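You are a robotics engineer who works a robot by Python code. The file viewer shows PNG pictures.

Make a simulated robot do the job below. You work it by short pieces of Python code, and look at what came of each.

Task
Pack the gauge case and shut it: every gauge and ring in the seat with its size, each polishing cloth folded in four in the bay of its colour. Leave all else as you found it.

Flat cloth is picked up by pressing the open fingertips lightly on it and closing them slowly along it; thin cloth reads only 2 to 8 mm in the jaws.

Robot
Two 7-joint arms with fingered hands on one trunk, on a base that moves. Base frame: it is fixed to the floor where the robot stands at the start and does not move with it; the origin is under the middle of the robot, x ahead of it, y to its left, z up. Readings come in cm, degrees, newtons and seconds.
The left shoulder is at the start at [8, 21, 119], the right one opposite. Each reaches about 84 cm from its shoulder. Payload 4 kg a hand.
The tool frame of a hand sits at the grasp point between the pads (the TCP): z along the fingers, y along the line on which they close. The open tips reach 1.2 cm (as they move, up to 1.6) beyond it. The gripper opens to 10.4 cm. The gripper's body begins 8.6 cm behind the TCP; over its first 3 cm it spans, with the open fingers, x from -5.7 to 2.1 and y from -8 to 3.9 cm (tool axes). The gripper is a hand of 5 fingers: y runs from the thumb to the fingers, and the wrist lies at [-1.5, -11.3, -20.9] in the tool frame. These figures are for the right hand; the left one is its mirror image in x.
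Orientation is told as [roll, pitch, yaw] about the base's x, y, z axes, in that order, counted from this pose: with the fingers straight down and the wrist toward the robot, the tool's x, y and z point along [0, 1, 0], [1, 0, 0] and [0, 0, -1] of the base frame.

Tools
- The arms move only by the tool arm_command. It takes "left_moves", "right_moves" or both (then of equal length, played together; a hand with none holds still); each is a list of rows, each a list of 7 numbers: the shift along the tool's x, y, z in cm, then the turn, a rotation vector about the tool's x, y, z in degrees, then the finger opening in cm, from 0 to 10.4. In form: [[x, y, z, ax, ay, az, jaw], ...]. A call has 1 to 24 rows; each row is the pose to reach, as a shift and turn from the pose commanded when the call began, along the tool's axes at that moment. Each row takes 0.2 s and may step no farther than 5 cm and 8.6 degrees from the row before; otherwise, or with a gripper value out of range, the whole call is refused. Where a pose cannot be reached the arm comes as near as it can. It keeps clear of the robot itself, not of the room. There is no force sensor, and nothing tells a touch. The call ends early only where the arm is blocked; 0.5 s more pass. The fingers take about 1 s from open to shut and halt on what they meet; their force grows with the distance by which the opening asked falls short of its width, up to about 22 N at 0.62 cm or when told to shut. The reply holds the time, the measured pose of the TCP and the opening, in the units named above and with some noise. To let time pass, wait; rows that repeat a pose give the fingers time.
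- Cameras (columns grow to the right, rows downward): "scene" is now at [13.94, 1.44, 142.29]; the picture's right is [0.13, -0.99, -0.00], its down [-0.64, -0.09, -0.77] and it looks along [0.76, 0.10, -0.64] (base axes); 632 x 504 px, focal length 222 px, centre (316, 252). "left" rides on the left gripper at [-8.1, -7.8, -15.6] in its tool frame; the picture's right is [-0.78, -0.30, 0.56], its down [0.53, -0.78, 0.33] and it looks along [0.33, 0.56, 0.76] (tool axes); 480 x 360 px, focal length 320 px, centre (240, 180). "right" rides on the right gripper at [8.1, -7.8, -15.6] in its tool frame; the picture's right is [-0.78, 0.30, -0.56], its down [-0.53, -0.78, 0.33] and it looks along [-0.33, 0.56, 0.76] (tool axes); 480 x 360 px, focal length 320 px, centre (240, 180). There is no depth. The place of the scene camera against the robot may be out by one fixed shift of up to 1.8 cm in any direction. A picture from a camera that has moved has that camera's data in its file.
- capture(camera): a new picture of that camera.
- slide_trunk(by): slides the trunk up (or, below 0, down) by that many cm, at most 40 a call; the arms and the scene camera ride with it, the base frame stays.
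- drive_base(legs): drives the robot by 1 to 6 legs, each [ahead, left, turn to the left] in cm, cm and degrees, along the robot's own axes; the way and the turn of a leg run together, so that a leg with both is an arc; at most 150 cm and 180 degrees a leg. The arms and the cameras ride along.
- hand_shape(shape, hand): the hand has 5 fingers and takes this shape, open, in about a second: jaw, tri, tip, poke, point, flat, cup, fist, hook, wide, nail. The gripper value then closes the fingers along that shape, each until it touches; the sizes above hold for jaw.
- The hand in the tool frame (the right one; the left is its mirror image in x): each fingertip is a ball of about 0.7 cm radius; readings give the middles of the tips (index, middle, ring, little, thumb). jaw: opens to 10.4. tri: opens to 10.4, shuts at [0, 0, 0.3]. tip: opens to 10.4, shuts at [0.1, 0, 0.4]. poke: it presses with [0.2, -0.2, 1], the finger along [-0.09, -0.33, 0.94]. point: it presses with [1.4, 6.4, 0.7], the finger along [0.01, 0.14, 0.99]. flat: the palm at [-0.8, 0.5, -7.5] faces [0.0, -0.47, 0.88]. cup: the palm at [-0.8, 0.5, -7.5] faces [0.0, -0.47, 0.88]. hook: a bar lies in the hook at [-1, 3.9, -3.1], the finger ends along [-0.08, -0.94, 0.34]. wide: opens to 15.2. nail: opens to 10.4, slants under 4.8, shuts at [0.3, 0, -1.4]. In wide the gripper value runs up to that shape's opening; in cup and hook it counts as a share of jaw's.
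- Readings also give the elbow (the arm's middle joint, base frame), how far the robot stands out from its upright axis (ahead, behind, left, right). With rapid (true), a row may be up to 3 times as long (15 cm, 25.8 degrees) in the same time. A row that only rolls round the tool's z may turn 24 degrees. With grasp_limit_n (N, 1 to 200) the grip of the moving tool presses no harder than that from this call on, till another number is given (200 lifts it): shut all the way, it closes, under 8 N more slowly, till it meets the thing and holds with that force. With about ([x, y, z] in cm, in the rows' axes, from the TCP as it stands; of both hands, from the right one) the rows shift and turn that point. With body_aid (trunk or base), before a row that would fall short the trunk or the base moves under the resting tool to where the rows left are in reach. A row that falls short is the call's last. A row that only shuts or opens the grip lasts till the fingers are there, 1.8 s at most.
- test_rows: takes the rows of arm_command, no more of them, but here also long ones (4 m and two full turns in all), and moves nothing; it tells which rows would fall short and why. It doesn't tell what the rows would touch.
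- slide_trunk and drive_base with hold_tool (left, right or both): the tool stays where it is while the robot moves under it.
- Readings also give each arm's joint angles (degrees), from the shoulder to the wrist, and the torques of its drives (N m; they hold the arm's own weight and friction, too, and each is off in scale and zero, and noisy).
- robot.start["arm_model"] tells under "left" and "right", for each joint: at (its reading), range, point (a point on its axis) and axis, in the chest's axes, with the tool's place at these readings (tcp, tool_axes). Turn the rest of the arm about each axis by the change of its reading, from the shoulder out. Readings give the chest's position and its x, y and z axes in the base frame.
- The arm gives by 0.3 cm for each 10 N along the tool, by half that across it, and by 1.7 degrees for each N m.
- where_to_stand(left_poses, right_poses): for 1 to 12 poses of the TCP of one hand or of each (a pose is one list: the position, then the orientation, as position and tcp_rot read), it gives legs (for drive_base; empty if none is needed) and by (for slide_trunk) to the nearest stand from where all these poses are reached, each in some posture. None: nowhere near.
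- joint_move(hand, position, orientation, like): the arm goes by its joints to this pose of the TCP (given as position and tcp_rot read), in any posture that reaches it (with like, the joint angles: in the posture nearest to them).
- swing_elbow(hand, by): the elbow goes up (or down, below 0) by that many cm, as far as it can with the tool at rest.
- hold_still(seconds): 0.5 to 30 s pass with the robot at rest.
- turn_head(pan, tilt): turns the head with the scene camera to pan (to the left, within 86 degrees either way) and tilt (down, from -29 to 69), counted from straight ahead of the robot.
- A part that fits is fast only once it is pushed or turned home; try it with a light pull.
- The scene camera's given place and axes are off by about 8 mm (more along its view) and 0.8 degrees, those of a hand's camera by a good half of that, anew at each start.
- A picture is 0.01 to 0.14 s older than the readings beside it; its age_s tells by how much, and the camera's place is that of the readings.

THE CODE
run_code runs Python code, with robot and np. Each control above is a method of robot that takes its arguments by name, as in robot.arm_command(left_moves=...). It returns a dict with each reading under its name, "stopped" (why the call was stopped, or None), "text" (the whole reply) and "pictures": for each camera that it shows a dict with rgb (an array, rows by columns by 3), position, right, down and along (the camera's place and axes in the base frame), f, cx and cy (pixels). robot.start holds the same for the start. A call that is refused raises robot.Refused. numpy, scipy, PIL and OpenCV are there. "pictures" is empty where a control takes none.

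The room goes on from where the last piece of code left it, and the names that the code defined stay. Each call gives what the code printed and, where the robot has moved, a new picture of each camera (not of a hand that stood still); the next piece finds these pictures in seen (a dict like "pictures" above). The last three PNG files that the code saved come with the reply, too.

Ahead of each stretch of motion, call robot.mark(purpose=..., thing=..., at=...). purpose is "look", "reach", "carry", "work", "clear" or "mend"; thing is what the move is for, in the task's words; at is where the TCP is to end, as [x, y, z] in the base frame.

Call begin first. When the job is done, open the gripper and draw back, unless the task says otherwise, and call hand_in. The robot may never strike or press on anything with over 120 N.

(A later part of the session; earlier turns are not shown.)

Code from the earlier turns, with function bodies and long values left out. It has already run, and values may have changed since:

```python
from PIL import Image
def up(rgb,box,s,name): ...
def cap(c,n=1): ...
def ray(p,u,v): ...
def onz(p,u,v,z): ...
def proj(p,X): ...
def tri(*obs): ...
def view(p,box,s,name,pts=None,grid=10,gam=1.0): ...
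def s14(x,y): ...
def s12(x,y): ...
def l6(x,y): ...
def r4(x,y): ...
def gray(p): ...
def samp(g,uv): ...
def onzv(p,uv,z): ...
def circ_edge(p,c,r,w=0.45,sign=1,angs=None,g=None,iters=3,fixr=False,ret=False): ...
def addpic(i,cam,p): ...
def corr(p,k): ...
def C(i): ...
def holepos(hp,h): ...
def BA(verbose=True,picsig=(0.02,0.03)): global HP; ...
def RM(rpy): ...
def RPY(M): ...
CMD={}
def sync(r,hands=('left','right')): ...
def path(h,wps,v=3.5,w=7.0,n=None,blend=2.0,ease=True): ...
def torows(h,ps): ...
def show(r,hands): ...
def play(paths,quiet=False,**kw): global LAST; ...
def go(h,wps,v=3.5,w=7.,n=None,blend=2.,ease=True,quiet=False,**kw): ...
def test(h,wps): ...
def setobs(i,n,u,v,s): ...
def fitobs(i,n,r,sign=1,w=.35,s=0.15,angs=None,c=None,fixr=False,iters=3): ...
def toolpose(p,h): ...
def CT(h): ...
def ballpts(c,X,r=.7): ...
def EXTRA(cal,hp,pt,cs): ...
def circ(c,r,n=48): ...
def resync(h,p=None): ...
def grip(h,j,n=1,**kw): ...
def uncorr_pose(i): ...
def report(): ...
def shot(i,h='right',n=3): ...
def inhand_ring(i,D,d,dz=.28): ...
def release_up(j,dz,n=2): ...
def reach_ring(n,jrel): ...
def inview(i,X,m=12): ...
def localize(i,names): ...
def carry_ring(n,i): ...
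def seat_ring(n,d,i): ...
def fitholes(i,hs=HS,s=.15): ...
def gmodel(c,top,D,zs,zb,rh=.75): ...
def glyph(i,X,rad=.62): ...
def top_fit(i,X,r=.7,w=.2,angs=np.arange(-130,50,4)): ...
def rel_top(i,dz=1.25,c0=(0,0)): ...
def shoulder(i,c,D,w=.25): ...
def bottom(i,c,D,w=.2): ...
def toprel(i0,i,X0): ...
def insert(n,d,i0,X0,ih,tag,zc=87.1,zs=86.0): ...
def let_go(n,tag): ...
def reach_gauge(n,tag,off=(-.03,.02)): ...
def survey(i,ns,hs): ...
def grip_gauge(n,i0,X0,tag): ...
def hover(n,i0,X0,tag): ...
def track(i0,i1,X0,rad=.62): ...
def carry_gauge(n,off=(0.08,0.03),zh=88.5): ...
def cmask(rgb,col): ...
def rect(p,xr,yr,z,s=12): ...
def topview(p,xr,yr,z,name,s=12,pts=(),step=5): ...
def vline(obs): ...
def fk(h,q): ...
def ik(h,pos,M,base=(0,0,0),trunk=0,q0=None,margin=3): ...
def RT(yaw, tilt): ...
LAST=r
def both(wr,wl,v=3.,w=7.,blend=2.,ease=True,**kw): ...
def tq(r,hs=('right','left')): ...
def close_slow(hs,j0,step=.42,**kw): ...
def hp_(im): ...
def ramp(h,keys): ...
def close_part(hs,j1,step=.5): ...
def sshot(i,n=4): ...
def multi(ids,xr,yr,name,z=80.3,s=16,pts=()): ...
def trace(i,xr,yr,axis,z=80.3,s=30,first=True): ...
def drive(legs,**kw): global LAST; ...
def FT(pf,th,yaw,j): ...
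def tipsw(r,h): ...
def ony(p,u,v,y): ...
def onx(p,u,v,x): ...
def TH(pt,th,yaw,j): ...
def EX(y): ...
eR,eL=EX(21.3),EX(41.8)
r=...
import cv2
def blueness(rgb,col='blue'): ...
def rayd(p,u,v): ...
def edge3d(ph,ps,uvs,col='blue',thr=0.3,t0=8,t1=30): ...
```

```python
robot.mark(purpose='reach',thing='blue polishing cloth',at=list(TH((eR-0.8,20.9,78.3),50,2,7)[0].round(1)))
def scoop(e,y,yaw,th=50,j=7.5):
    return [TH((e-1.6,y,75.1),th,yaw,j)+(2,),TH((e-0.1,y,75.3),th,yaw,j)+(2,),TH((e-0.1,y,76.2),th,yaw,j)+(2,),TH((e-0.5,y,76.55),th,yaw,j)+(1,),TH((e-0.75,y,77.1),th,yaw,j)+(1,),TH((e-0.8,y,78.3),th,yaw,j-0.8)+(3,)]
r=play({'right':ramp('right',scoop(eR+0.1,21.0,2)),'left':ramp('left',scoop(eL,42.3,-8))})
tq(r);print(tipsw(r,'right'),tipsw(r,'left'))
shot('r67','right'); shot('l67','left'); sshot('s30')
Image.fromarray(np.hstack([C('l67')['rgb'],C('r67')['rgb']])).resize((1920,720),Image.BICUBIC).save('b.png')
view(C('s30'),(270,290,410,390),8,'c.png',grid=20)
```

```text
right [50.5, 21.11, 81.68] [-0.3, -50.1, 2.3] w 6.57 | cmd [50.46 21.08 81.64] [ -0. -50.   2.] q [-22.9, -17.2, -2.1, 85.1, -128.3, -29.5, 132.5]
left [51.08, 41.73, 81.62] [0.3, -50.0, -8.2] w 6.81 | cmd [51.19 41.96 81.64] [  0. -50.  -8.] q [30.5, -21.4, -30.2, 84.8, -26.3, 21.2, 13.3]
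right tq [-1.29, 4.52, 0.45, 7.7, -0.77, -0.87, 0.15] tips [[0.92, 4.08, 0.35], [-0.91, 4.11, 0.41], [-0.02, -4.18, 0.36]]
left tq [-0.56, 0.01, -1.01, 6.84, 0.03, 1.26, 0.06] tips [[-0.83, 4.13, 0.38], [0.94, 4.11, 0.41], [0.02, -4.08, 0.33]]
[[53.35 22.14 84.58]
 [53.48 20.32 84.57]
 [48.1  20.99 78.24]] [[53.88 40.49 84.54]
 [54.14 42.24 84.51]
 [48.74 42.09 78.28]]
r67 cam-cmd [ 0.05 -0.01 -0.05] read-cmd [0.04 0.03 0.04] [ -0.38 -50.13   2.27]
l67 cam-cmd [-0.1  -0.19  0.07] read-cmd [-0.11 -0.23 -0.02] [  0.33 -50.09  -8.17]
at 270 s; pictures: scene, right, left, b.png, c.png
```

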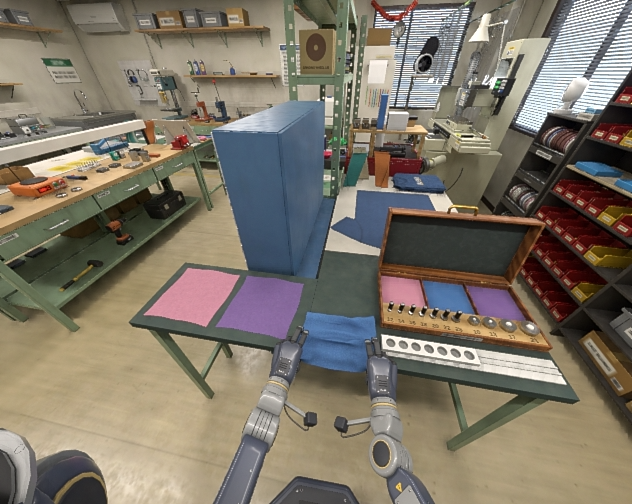

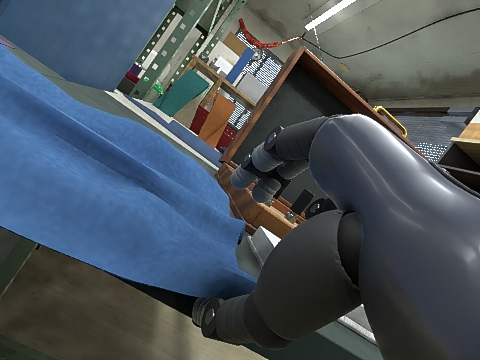

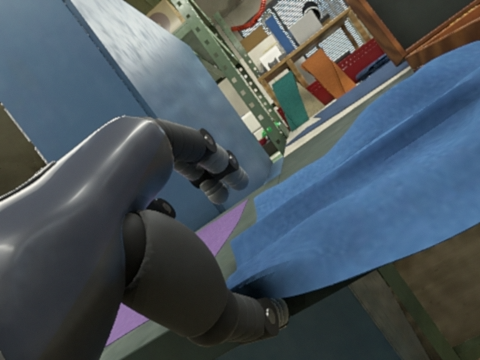

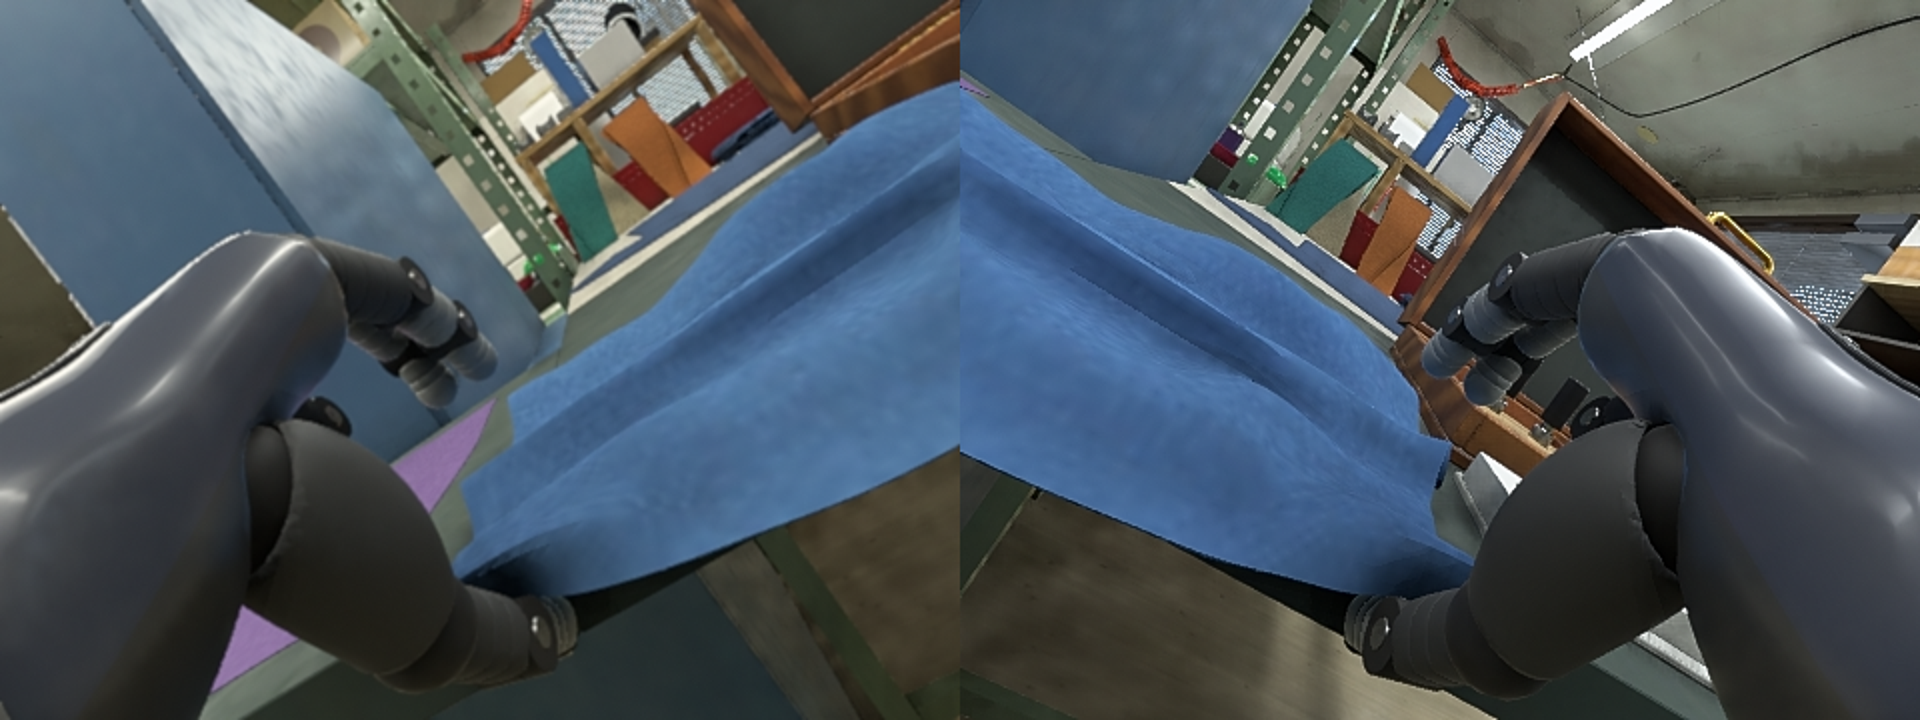

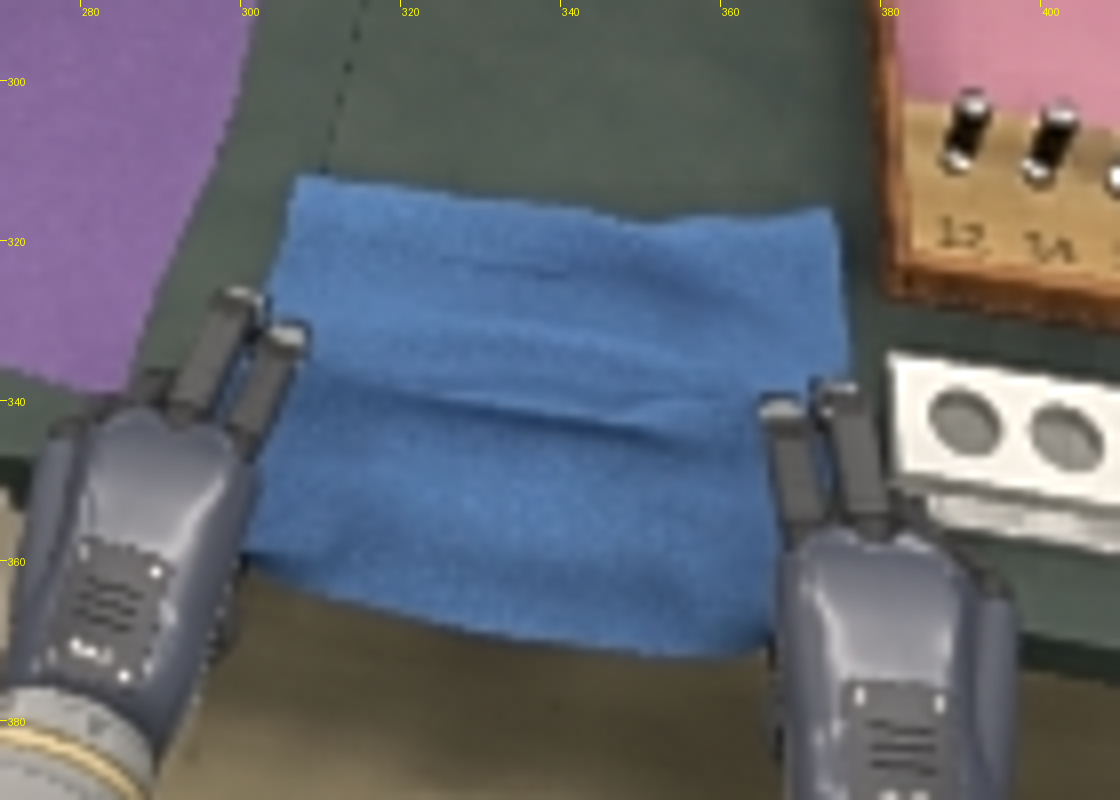

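```python
r=play({'right':ramp('right',[TH((eR-0.8,21.0,79.8),50,2,3.5)+(4,),TH((eR-0.9,21.0,80.1),50,2,0)+(5,),(None,None,0,1)]),
        'left':ramp('left',[TH((eL-0.9,42.3,79.8),50,-8,3.5)+(4,),TH((eL-1.0,42.3,80.1),50,-8,0)+(5,),(None,None,0,1)])})
tq(r);print(tipsw(r,'right'),tipsw(r,'left'))
shot('r68','right'); shot('l68','left'); sshot('s31')
Image.fromarray(np.hstack([C('l68')['rgb'],C('r68')['rgb']])).resize((1920,720),Image.BICUBIC).save('b.png')
```

```text
right [48.03, 20.86, 80.9] [-0.3, -50.1, 2.3] w 0.02 | cmd [48.1  21.01 80.88] [ -0. -50.   2.] q [-22.5, -20.7, -4.0, 85.4, -130.8, -32.7, 135.3]
left [48.94, 42.22, 80.94] [0.4, -50.1, -8.2] w 0.0 | cmd [48.86 42.26 80.88] [  0. -50.  -8.] q [27.7, -24.6, -25.7, 85.2, -27.6, 24.7, 13.9]
right tq [-0.7, 3.64, 0.12, 8.12, -0.66, -0.85, 0.13] tips [[0.89, 0.63, 0.49], [-0.94, 0.54, 0.36], [-0.02, -0.88, 0.39]]
left tq [-0.82, -0.8, -0.88, 6.23, -0.04, 0.95, 0.04] tips [[-0.94, 0.62, 0.47], [0.95, 0.5, 0.47], [0.0, -1.02, 0.36]]
[[48.78 21.78 81.07]
 [48.69 19.94 81.09]
 [47.77 20.83 79.97]] [[49.56 41.18 81.11]
 [49.75 43.07 81.03]
 [48.57 42.28 79.93]]
r68 cam-cmd [-0.03 -0.13  0.03] read-cmd [-0.07 -0.15  0.02] [ -0.31 -50.17   2.32]
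l68 cam-cmd [-0.04 -0.17  0.15] read-cmd [ 0.08 -0.04  0.06] [  0.53 -50.12  -8.39]
at 273 s; pictures: scene, right, left, b.png
```

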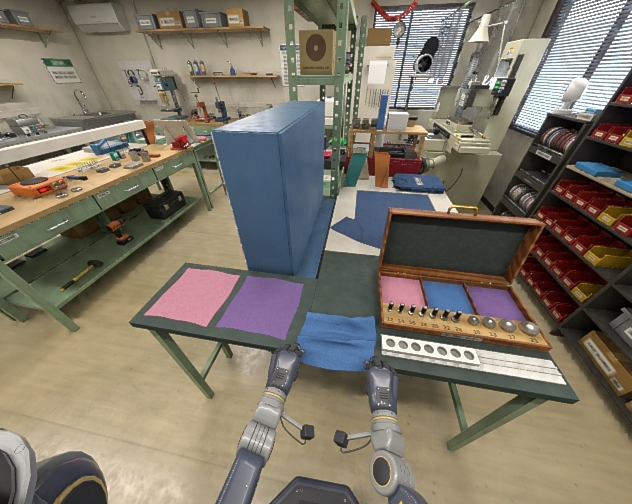

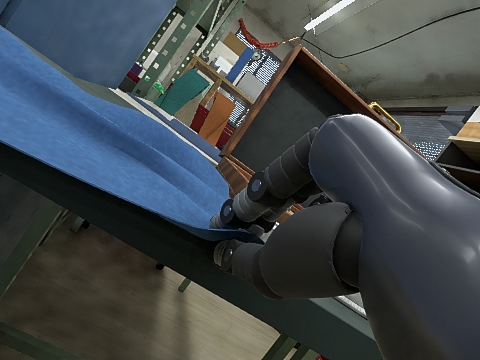

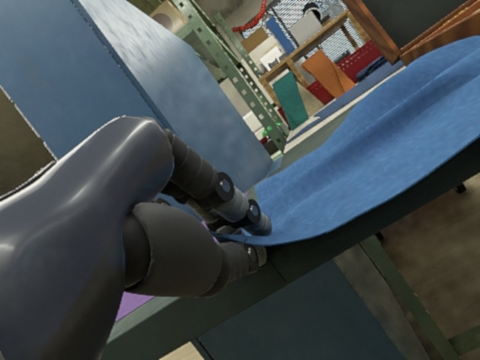

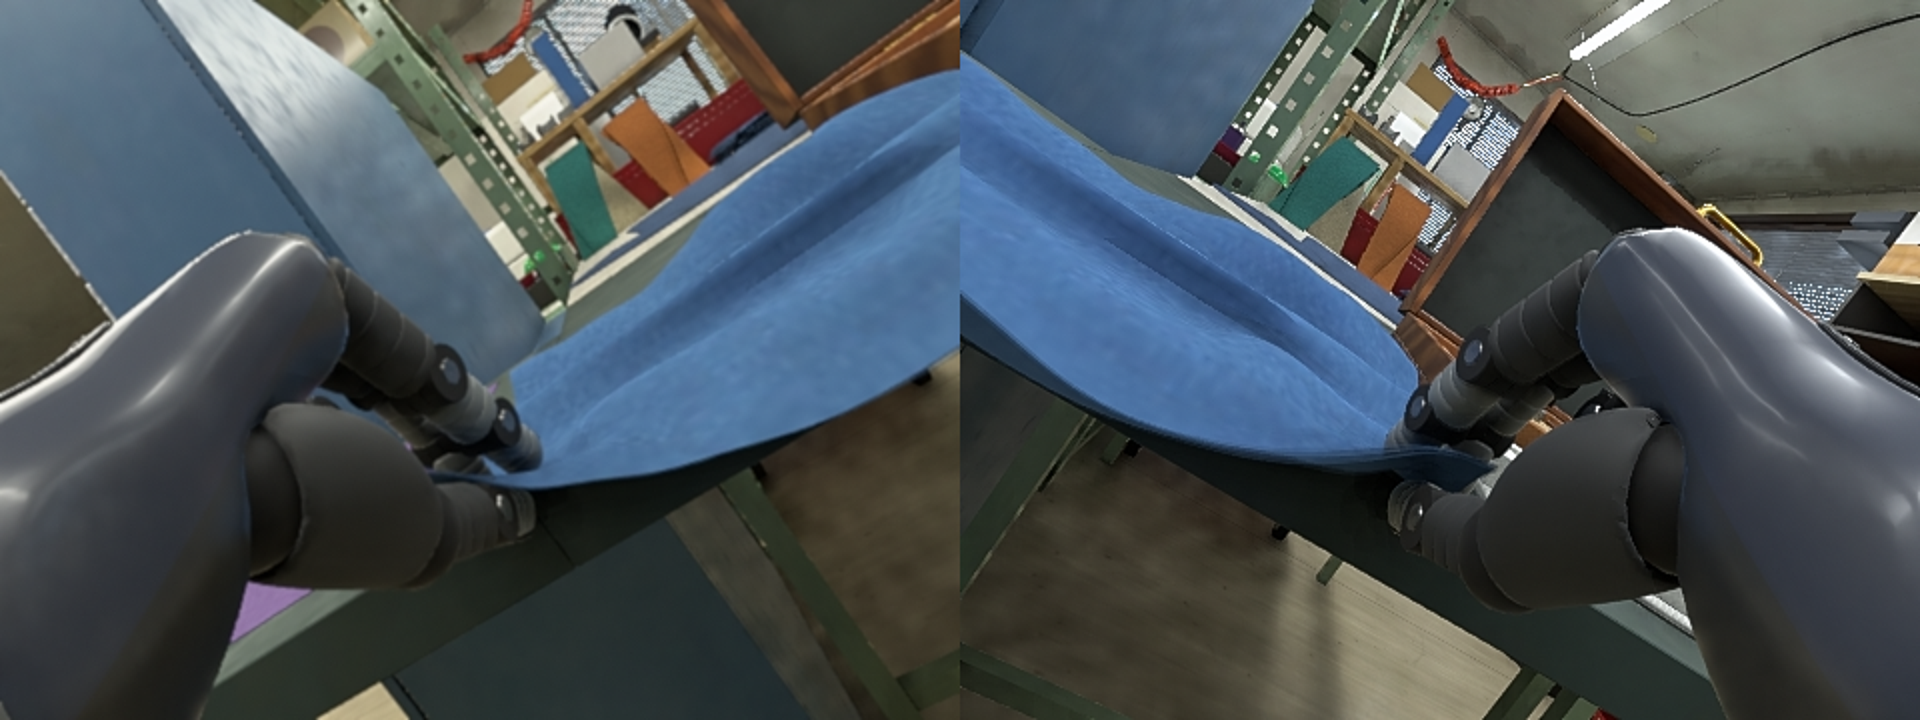

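```python
def chk(b,trunk,poses,q0=None,verbose=True):
    out={}
    for h,ps in poses.items():
        q=np.array(q0[h]) if q0 else np.array([-8,5,-10,110,-5,-60,5.])
        for p,o in ps:
            e,q,P=ik(h,p,o,b,trunk,q)
            if verbose: print('  ',h,p,o,round(e,2),q.round(0),'elbow',P[3].round(0))
for b,tr in(((12,6,35),5),((14,4,40),5),((16,0,45),5),((10,10,35),10),((14,4,40),12)):
    print(b,tr)
    chk(b,tr,{'right':[((70.5,29,105),[0,-25,91]),((70.5,41.5,92.5),[0,-25,91]),((70.5,30.5,82.7),[0,-35,91])],
              'left':[((49.3,29,105),[0,-25,73]),((49.3,41.5,92.5),[0,-25,73]),((49.3,30.5,82.7),[0,-35,73])]})
```

```text
(12, 6, 35) 5
   right (70.5, 29, 105) [0, -25, 91] 0.0 [ 10.  46.   6.  75.  52. -91. -54.] elbow [ 49.   2. 102.]
   right (70.5, 41.5, 92.5) [0, -25, 91] 0.0 [ -2.  48.   4.  46.  53. -64. -69.] elbow [ 47.   6. 102.]
   right (70.5, 30.5, 82.7) [0, -35, 91] 0.0 [  8.  34.  14.  44.  67. -71. -98.] elbow [44.  1. 98.]
   left (49.3, 29, 105) [0, -25, 73] 0.0 [ -61.   38.    2.   90.  -72. -112.   58.] elbow [22. 20. 99.]
   left (49.3, 41.5, 92.5) [0, -25, 73] 0.0 [-49.  20.  10.  89. -63. -88.  67.] elbow [15. 25. 95.]
   left (49.3, 30.5, 82.7) [0, -35, 73] 0.0 [-62.  21.   2.  61. -72. -96. 100.] elbow [15. 24. 95.]
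(14, 4, 40) 5
   right (70.5, 29, 105) [0, -25, 91] 0.0 [ 13.  42.   5.  83.  52. -91. -51.] elbow [ 50.   2. 100.]
   right (70.5, 41.5, 92.5) [0, -25, 91] 0.0 [  1.  43.   3.  54.  51. -64. -65.] elbow [ 48.   5. 101.]
   right (70.5, 30.5, 82.7) [0, -35, 91] 0.0 [ 10.  28.  13.  53.  68. -70. -94.] elbow [44. -0. 96.]
   left (49.3, 29, 105) [0, -25, 73] 0.0 [ -59.   37.   -3.   92.  -68. -112.   56.] elbow [22. 20. 99.]
   left (49.3, 41.5, 92.5) [0, -25, 73] 0.0 [-46.  19.   5.  90. -60. -86.  66.] elbow [15. 24. 95.]
   left (49.3, 30.5, 82.7) [0, -35, 73] 0.0 [-60.  19.  -4.  64. -70. -94.  99.] elbow [14. 23. 95.]
(16, 0, 45) 5
   right (70.5, 29, 105) [0, -25, 91] 0.0 [ 14.  40.   5.  87.  50. -89. -47.] elbow [ 52.   0. 100.]
   right (70.5, 41.5, 92.5) [0, -25, 91] 0.0 [  2.  41.   2.  57.  49. -61. -61.] elbow [ 50.   3. 100.]
   right (70.5, 30.5, 82.7) [0, -35, 91] 0.0 [ 11.  24.  12.  58.  69. -65. -91.] elbow [45. -3. 96.]
   left (49.3, 29, 105) [0, -25, 73] 0.0 [ -49.   35.  -15.   96.  -60. -112.   55.] elbow [23. 20. 98.]
   left (49.3, 41.5, 92.5) [0, -25, 73] 0.0 [-34.  19.  -7.  90. -54. -82.  64.] elbow [15. 22. 95.]
   left (49.3, 30.5, 82.7) [0, -35, 73] 0.0 [-48.  16. -17.  68. -67. -90.  97.] elbow [13. 21. 95.]
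(10, 10, 35) 10
   right (70.5, 29, 105) [0, -25, 91] 0.0 [ 14.  42.   8.  71.  54. -91. -64.] elbow [ 46.   4. 106.]
   right (70.5, 41.5, 92.5) [0, -25, 91] 0.0 [  2.  46.   8.  40.  55. -65. -81.] elbow [ 46.   9. 107.]
   right (70.5, 30.5, 82.7) [0, -35, 91] 0.0 [  15.   39.   16.   25.   66.  -73. -112.] elbow [ 45.   4. 105.]
   left (49.3, 29, 105) [0, -25, 73] 0.0 [ -63.   38.   -1.   78.  -68. -112.   71.] elbow [ 20.  24. 104.]
   left (49.3, 41.5, 92.5) [0, -25, 73] 0.0 [-51.  22.   5.  77. -63. -89.  80.] elbow [ 13.  29. 100.]
   left (49.3, 30.5, 82.7) [0, -35, 73] 0.0 [-65.  32.  -0.  37. -68. -95. 114.] elbow [ 17.  25. 102.]
(14, 4, 40) 12
   right (70.5, 29, 105) [0, -25, 91] 0.0 [ 13.  35.   6.  79.  53. -85. -60.] elbow [ 47.   0. 105.]
   right (70.5, 41.5, 92.5) [0, -25, 91] 0.0 [  1.  42.   5.  43.  56. -57. -77.] elbow [ 48.   5. 107.]
   right (70.5, 30.5, 82.7) [0, -35, 91] 0.0 [  11.   32.   16.   33.   71.  -66. -111.] elbow [ 46.   0. 104.]
   left (49.3, 29, 105) [0, -25, 73] 0.0 [ -48.   30.  -18.   89.  -59. -112.   70.] elbow [ 20.  24. 104.]
   left (49.3, 41.5, 92.5) [0, -25, 73] 0.0 [-34.  16. -12.  81. -57. -82.  79.] elbow [ 13.  26. 102.]
   left (49.3, 30.5, 82.7) [0, -35, 73] 0.0 [-53.  22. -18.  47. -62. -92. 113.] elbow [ 16.  24. 102.]
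at 273 s; pictures: none, as the robot has not moved
```

```python
for b,tr in(((18,-8,55),5),((20,-12,60),5),((22,-14,65),5),((20,-6,55),8),((24,-14,70),5)):
    print(b,tr)
    chk(b,tr,{'right':[((70.5,29,105),[0,-30,91]),((70.5,41.5,92.5),[0,-30,91]),((70.5,30.5,82.7),[0,-35,91])],
              'left':[((49.3,29,105),[0,-30,70]),((49.3,41.5,92.5),[0,-30,70]),((49.3,30.5,82.7),[0,-35,73])]})
```

```text
(18, -8, 55) 5
   right (70.5, 29, 105) [0, -30, 91] 0.0 [ 16.  36.   6.  89.  49. -81. -46.] elbow [52. -3. 99.]
   right (70.5, 41.5, 92.5) [0, -30, 91] 0.0 [  6.  40.   5.  55.  52. -53. -63.] elbow [ 51.   0. 100.]
   right (70.5, 30.5, 82.7) [0, -35, 91] 0.0 [ 12.  23.  12.  59.  69. -58. -88.] elbow [47. -6. 96.]
   left (49.3, 29, 105) [0, -30, 70] 0.0 [-38.  32. -22.  98. -52. -98.  52.] elbow [19. 15. 98.]
   left (49.3, 41.5, 92.5) [0, -30, 70] 0.0 [-24.  22. -17.  83. -50. -66.  61.] elbow [13. 16. 95.]
   left (49.3, 30.5, 82.7) [0, -35, 73] 0.0 [-36.  17. -26.  68. -66. -77.  93.] elbow [12. 14. 95.]
(20, -12, 60) 5
   right (70.5, 29, 105) [0, -30, 91] 0.0 [ 17.  35.   5.  91.  46. -78. -43.] elbow [54. -5. 98.]
   right (70.5, 41.5, 92.5) [0, -30, 91] 0.0 [  7.  40.   4.  56.  50. -50. -60.] elbow [ 53.  -1. 100.]
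   right (70.5, 30.5, 82.7) [0, -35, 91] 0.0 [ 13.  21.  12.  61.  69. -54. -86.] elbow [48. -9. 95.]
   left (49.3, 29, 105) [0, -30, 70] 0.0 [-36.  32. -21.  99. -48. -91.  49.] elbow [19. 12. 97.]
   left (49.3, 41.5, 92.5) [0, -30, 70] 0.0 [-22.  25. -16.  79. -46. -60.  57.] elbow [14. 13. 96.]
   left (49.3, 30.5, 82.7) [0, -35, 73] 0.0 [-34.  17. -25.  68. -66. -69.  90.] elbow [12.  9. 95.]
(22, -14, 65) 5
   right (70.5, 29, 105) [0, -30, 91] 0.0 [ 19.  33.   6.  95.  44. -78. -40.] elbow [54. -5. 98.]
   right (70.5, 41.5, 92.5) [0, -30, 91] 0.0 [ 10.  38.   4.  60.  48. -49. -56.] elbow [54. -2. 99.]
   right (70.5, 30.5, 82.7) [0, -35, 91] 0.0 [ 15.  18.  12.  65.  69. -52. -84.] elbow [ 49. -10.  95.]
   left (49.3, 29, 105) [0, -30, 70] 0.0 [-36.  32. -20.  98. -44. -87.  47.] elbow [18. 10. 97.]
   left (49.3, 41.5, 92.5) [0, -30, 70] 0.0 [-23.  27. -16.  77. -43. -56.  55.] elbow [15. 11. 96.]
   left (49.3, 30.5, 82.7) [0, -35, 73] 0.0 [-33.  17. -26.  68. -66. -64.  88.] elbow [12.  7. 95.]
(20, -6, 55) 8
   right (70.5, 29, 105) [0, -30, 91] 0.0 [ 17.  28.   6.  94.  51. -80. -48.] elbow [ 52.  -4. 100.]
   right (70.5, 41.5, 92.5) [0, -30, 91] 0.0 [  6.  34.   4.  60.  54. -52. -65.] elbow [ 51.   0. 101.]
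   right (70.5, 30.5, 82.7) [0, -35, 91] 0.0 [ 13.  18.  12.  60.  72. -58. -93.] elbow [47. -6. 98.]
   left (49.3, 29, 105) [0, -30, 70] 0.0 [-39.  25. -25. 101. -55. -98.  56.] elbow [18. 17. 99.]
   left (49.3, 41.5, 92.5) [0, -30, 70] 0.0 [-24.  16. -18.  85. -53. -65.  65.] elbow [13. 16. 98.]
   left (49.3, 30.5, 82.7) [0, -35, 73] 0.0 [-38.  13. -27.  66. -67. -78.  98.] elbow [12. 15. 97.]
(24, -14, 70) 5
   right (70.5, 29, 105) [0, -30, 91] 0.0 [ 23.  29.   8. 102.  44. -81. -39.] elbow [55. -4. 97.]
   right (70.5, 41.5, 92.5) [0, -30, 91] 0.0 [ 13.  32.   5.  68.  46. -51. -53.] elbow [54. -2. 98.]
   right (70.5, 30.5, 82.7) [0, -35, 91] 0.0 [ 19.  13.  12.  72.  69. -52. -83.] elbow [ 49. -10.  94.]
   left (49.3, 29, 105) [0, -30, 70] 0.0 [-38.  32. -21.  99. -43. -86.  46.] elbow [19.  9. 97.]
   left (49.3, 41.5, 92.5) [0, -30, 70] 0.0 [-25.  28. -17.  76. -41. -55.  54.] elbow [15. 10. 96.]
   left (49.3, 30.5, 82.7) [0, -35, 73] 0.0 [-35.  16. -27.  69. -66. -62.  88.] elbow [12.  5. 95.]
at 273 s; pictures: none, as the robot has not moved
```

```python
robot.mark(purpose='work',thing='blue polishing cloth',at=[55,21,106.5])
r=both([((49.0,21.0,85),[0,-46,2],0),((53,21.0,95),[0,-36,2],0),((55,21.0,106.5),[0,-30,2],0)],
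       [((49.8,42.3,85),[0,-46,-8],0),((53.8,42.3,95),[0,-36,-8],0),((55.8,42.3,106.5),[0,-30,-8],0)],v=2.4,blend=2)
shot('r69','right'); shot('l69','left'); sshot('s32')
view(C('s32'),(240,240,440,390),6,'c.png',grid=20)
```

```text
right [54.97, 21.06, 106.58] [-0.4, -30.0, 2.1] w 0.02 | cmd [ 55.   21.  106.5] [ -0. -30.   2.] q [-7.5, 17.7, -12.8, 122.9, -15.3, -75.5, 14.4]
left [55.77, 42.07, 106.41] [-0.1, -30.2, -7.9] w 0.0 | cmd [ 55.8  42.3 106.5] [  0. -30.  -8.] q [-7.2, 17.9, -8.6, 121.7, -6.0, -72.5, 7.3]
r69 cam-cmd [ 0.08 -0.01  0.01] read-cmd [-0.03  0.06  0.08] [ -0.42 -30.12   2.1 ]
l69 cam-cmd [-0.03 -0.22 -0.01] read-cmd [-0.03 -0.23 -0.09] [ -0.18 -30.43  -7.79]
at 277 s; pictures: scene, right, left, c.png
```

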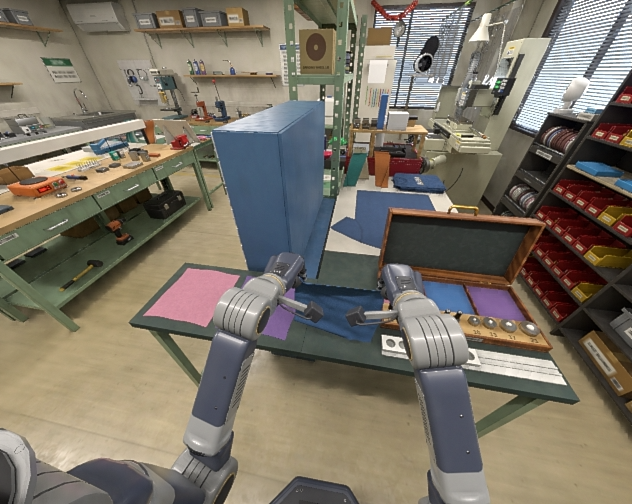

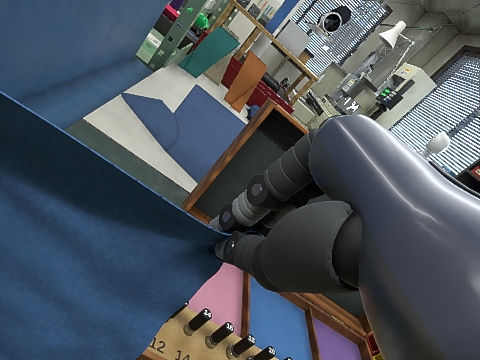

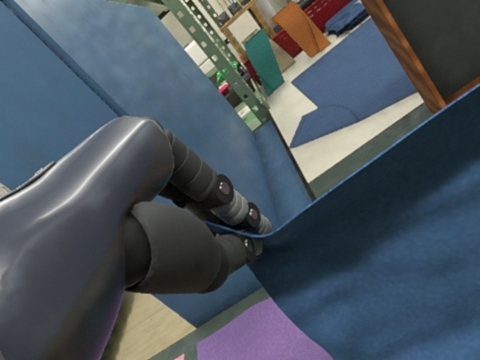

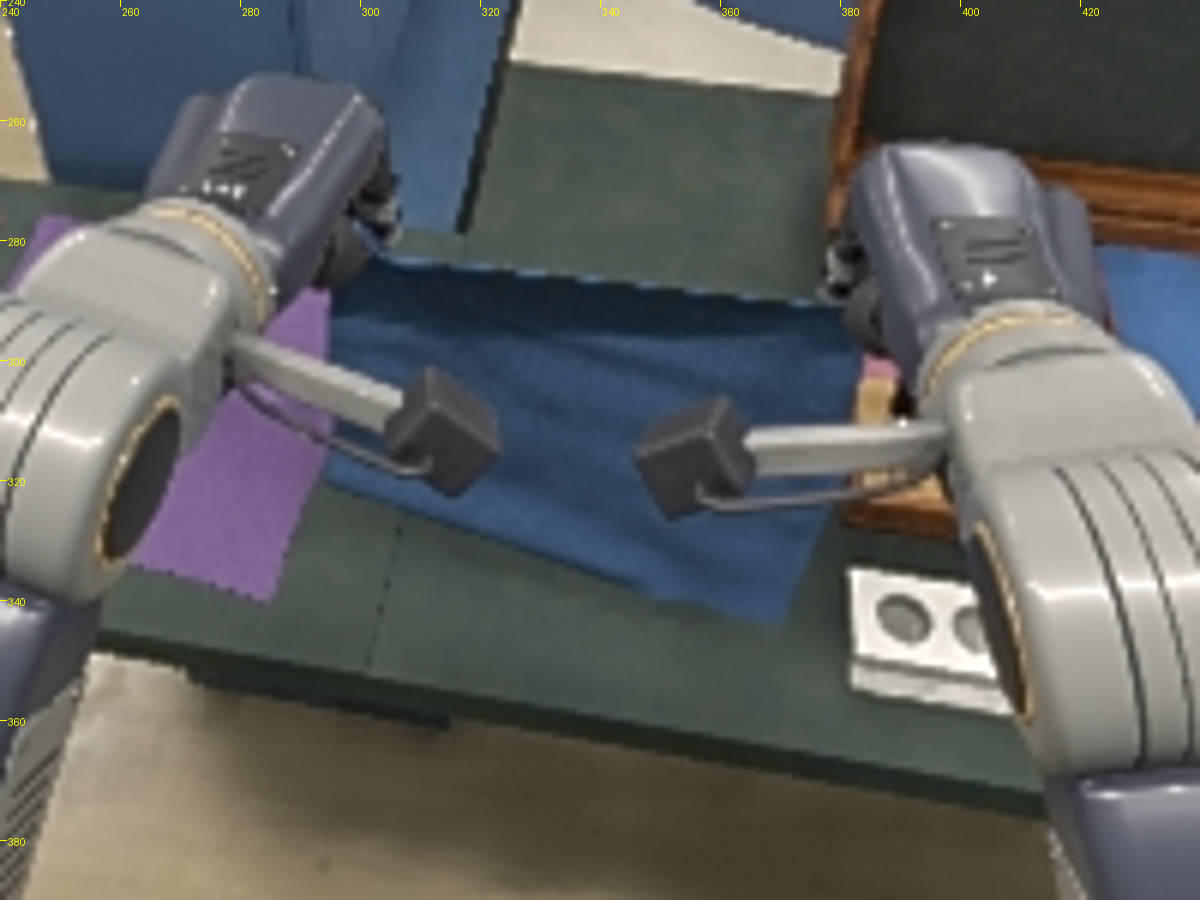

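```python
for x in(53,54,55,56,57,58,59): print(x,onx(C('s32'),370.3,343.5,x).round(1),onx(C('s32'),294,321,x).round(1))
sshot('s33'); view(C('s33'),(240,240,440,390),6,'c.png',grid=20,gam=0.7)
Image.fromarray((255*(np.hstack([C('l69')['rgb'],C('r69')['rgb']])/255.)**0.6).astype(np.uint8)).resize((1920,720),Image.BICUBIC).save('b.png')
```

```text
53 [53.  21.1 84.6] [53.  43.9 91.7]
54 [54.  20.7 82.8] [54.  44.3 90.1]
55 [55.  20.4 81.1] [55.  44.6 88.6]
56 [56.  20.1 79.3] [56.  44.9 87. ]
57 [57.  19.8 77.6] [57.  45.2 85.5]
58 [58.  19.5 75.9] [58.  45.5 83.9]
59 [59.  19.2 74.1] [59.  45.8 82.4]
at 280 s; pictures: c.png, b.png
```

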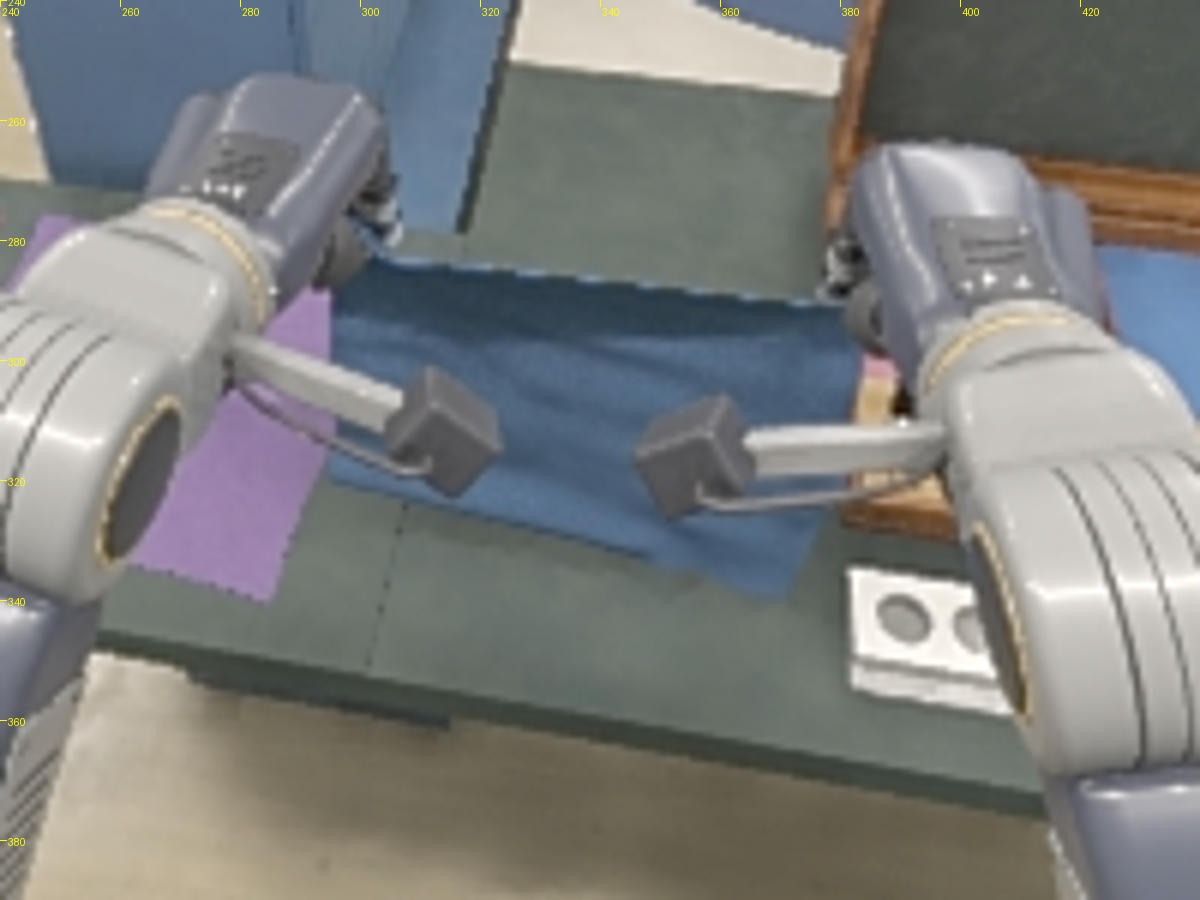

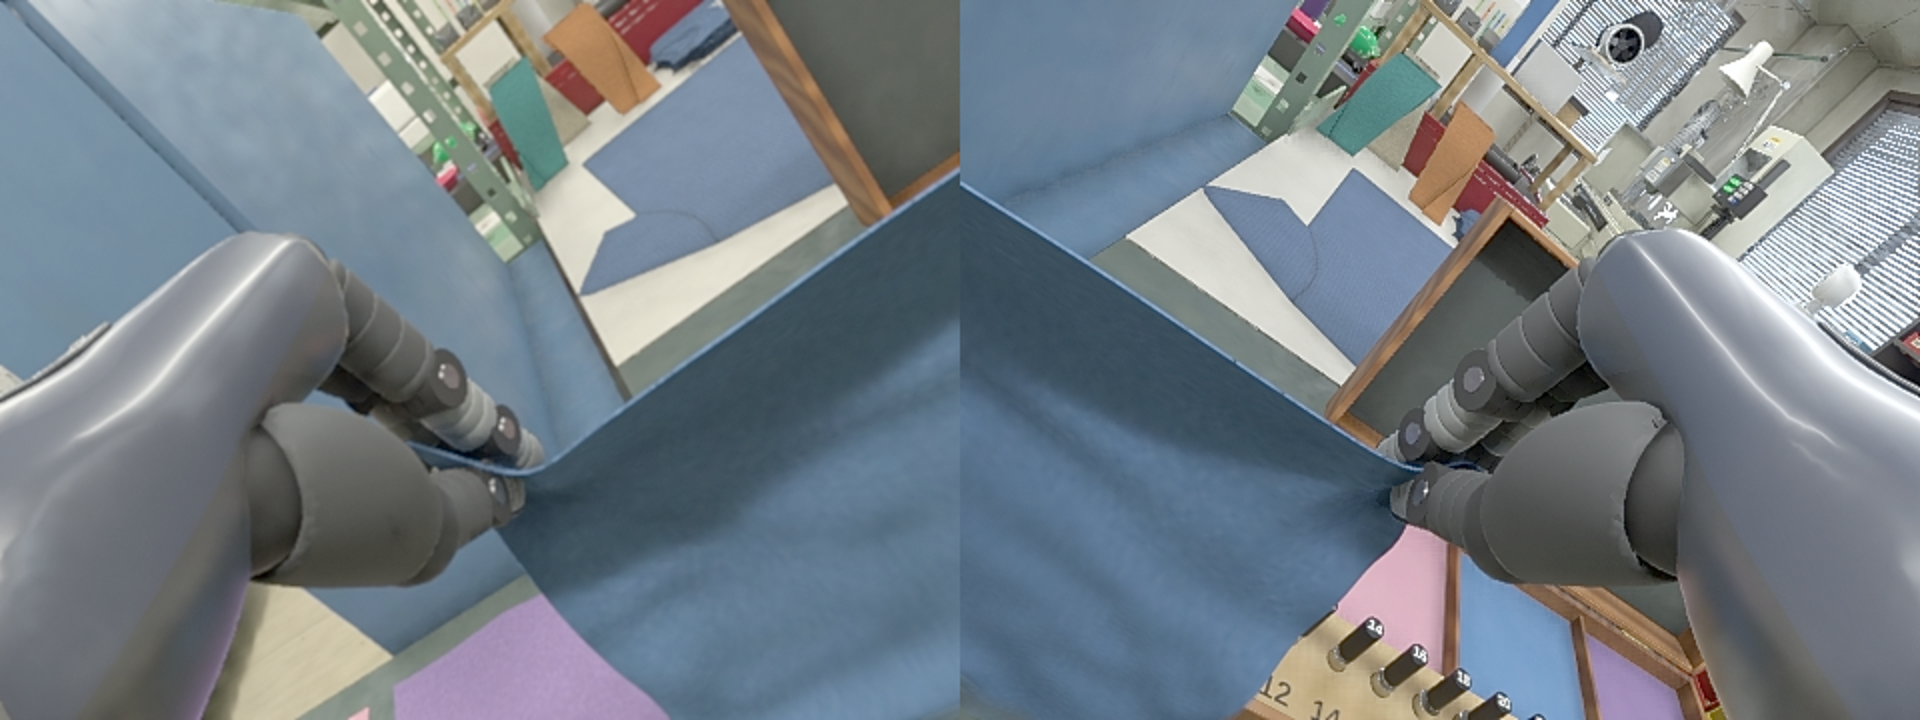

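```python
def legto(x,y,hd):
    b=LAST['robot x, y, heading']; t=np.radians(hd-b[2]); c,s=np.cos(np.radians(b[2])),np.sin(np.radians(b[2]))
    d=np.array([[c,s],[-s,c]])@np.array([x-b[0],y-b[1]])
    if abs(t)>1e-3:
        V=np.array([[np.sin(t),-(1-np.cos(t))],[1-np.cos(t),np.sin(t)]])/t; d=np.linalg.solve(V,d)
    return [float(d[0]),float(d[1]),float(hd-b[2])]
print(legto(18,-8,55))
robot.mark(purpose='work',thing='blue polishing cloth',at=[70.5,29,106.5])
r=drive([legto(18,-8,55)])
sshot('s34'); view(C('s34'),(200,220,440,400),5,'c.png',grid=20,gam=0.8)
```

```text
[-5.275961736515225, -43.84967715491715, 55.1]
drive [ 3.06 31.77 -0.1 ] -> [18.43, -8.34, 55.3] None
right [56.75, 28.31, 106.53] [-0.4, -30.0, 57.4] 0.02
left [39.84, 40.87, 106.5] [0.1, -30.1, 47.2] 0.0
at 283 s; pictures: scene, right, left, c.png
```

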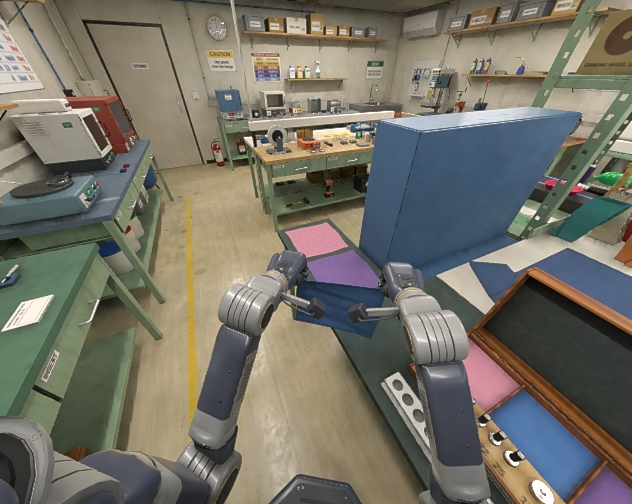

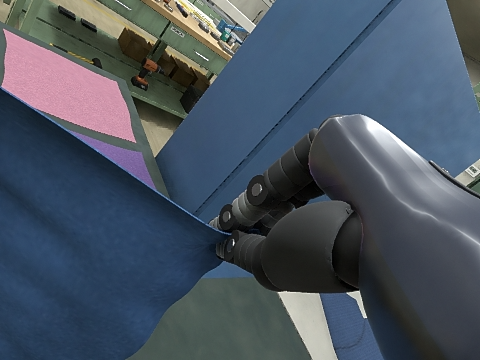

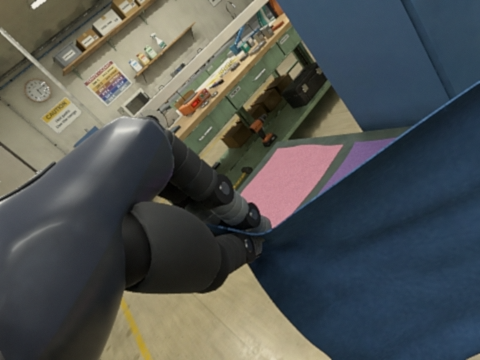

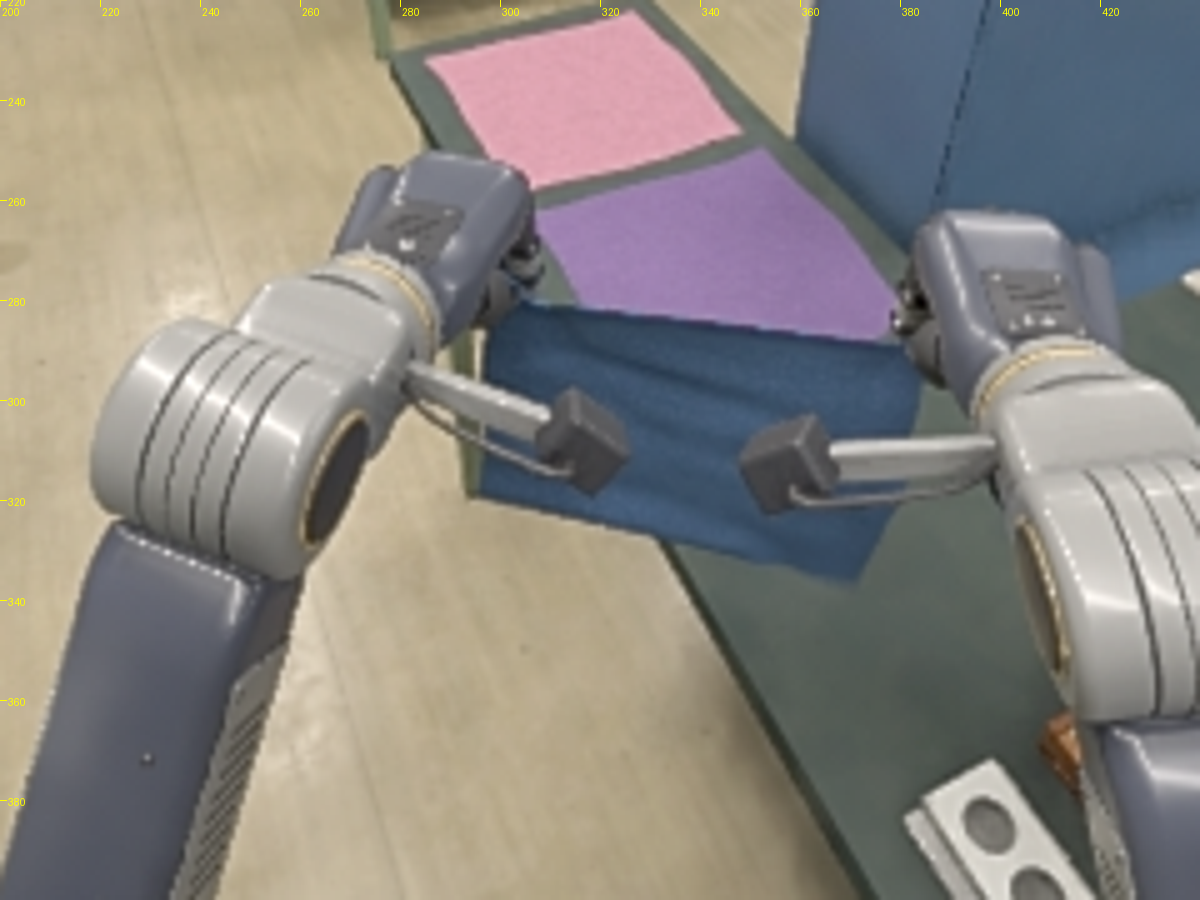

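```python
def pairpose(s):
    cx,cy,z,a,th,dr,dl,sp=s[:8]; d=np.array([np.sin(np.radians(a)),-np.cos(np.radians(a)),0])*sp/2; c=np.array([cx,cy,z])
    return (c+d,RM([0,-th,a+dr])),(c-d,RM([0,-th,a+dl]))
def pairstate():
    pr,pl=CMD['right'][0],CMD['left'][0]; c=(pr+pl)/2; d=pr-pl; a=np.degrees(np.arctan2(d[0],-d[1]))
    er,el=RPY(CMD['right'][1]),RPY(CMD['left'][1])
    return np.array([c[0],c[1],c[2],a,-(er[1]+el[1])/2,er[2]-a,el[2]-a,np.linalg.norm(d[:2])])
def pairrows(states,v=2.5,w=5.,blend=1.5,ease=True,jaw=0):
    S=np.array([pairstate()]+[list(s) for s in states],float)
    d=[max(np.linalg.norm(S[i+1,:3]-S[i,:3])+abs(np.radians(S[i+1,3]-S[i,3]))*S[i,7]/2,np.abs(S[i+1,3:7]-S[i,3:7]).max()*v/w,1e-3) for i in range(len(S)-1)]
    s=np.r_[0,np.cumsum(d)];T=s[-1]; n=max(1,int(np.ceil(T/v*(1.33 if ease else 1)))); u=np.arange(1,n+1)/n
    if ease and n>2:
        a=0.25; vm=1/(1-a); u=np.where(u<a,vm*u*u/(2*a),np.where(u>1-a,1-vm*(1-u)**2/(2*a),vm*(u-a/2)))
    R_,L_=[],[]
    for t in u*T:
        b=max(0,min(blend,t,T-t)); ts=t+np.linspace(-b,b,21); st=[np.interp(ts,s,S[:,k]).mean() for k in range(8)]
        pr,pl=pairpose(st); R_.append(pr+(jaw,)); L_.append(pl+(jaw,))
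    return {'right':R_,'left':L_}
def testrows(rows):
    for h,ps in rows.items():
        k=np.unique(np.linspace(0,len(ps)-1,min(len(ps),24)).astype(int))
        print(h,robot.test_rows(**{h+'_moves':torows(h,[ps[i] for i in k])})['text'].split('\n')[0])
print(pairstate())
S1=[59.4,28.4,106.0,87.6,30,3.4,-14,20.9]
testrows(pairrows([S1,[59.9,40.9,92,87.6,30,3.4,-14,20.9],[59.5,30,82.8,87.6,38,3.4,-14,20.9]]))
r=play(pairrows([S1],v=2.4))
sshot('s35'); view(C('s35'),(240,200,480,400),5,'c.png',grid=20,gam=0.8)
```

```text
[ 48.3   34.59 106.52  53.4   30.05   4.    -6.2   21.06]
right every row is in reach
left left hand would fall short: row 10, 11, 12 (row 10: the arm would meet the other arm; short by 1.3 cm and 2.0 degrees; another posture of the arm reaches the last pose; with body_aid the robot looks for a place from which the rows are in reach)
right [69.84, 27.82, 106.02] [0.1, -30.0, 90.9] w 0.02 | cmd [ 69.84  27.96 106.  ] [  0. -30.  91.] q [20.7, 34.9, 1.0, 93.7, 51.1, -81.8, -41.9]
left [49.03, 28.9, 106.09] [0.1, -29.9, 73.2] w 0.0 | cmd [ 48.96  28.84 106.  ] [  0.  -30.   73.6] q [-39.4, 34.1, -22.4, 98.3, -53.9, -101.7, 52.2]
at 287 s; pictures: scene, right, left, c.png
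```

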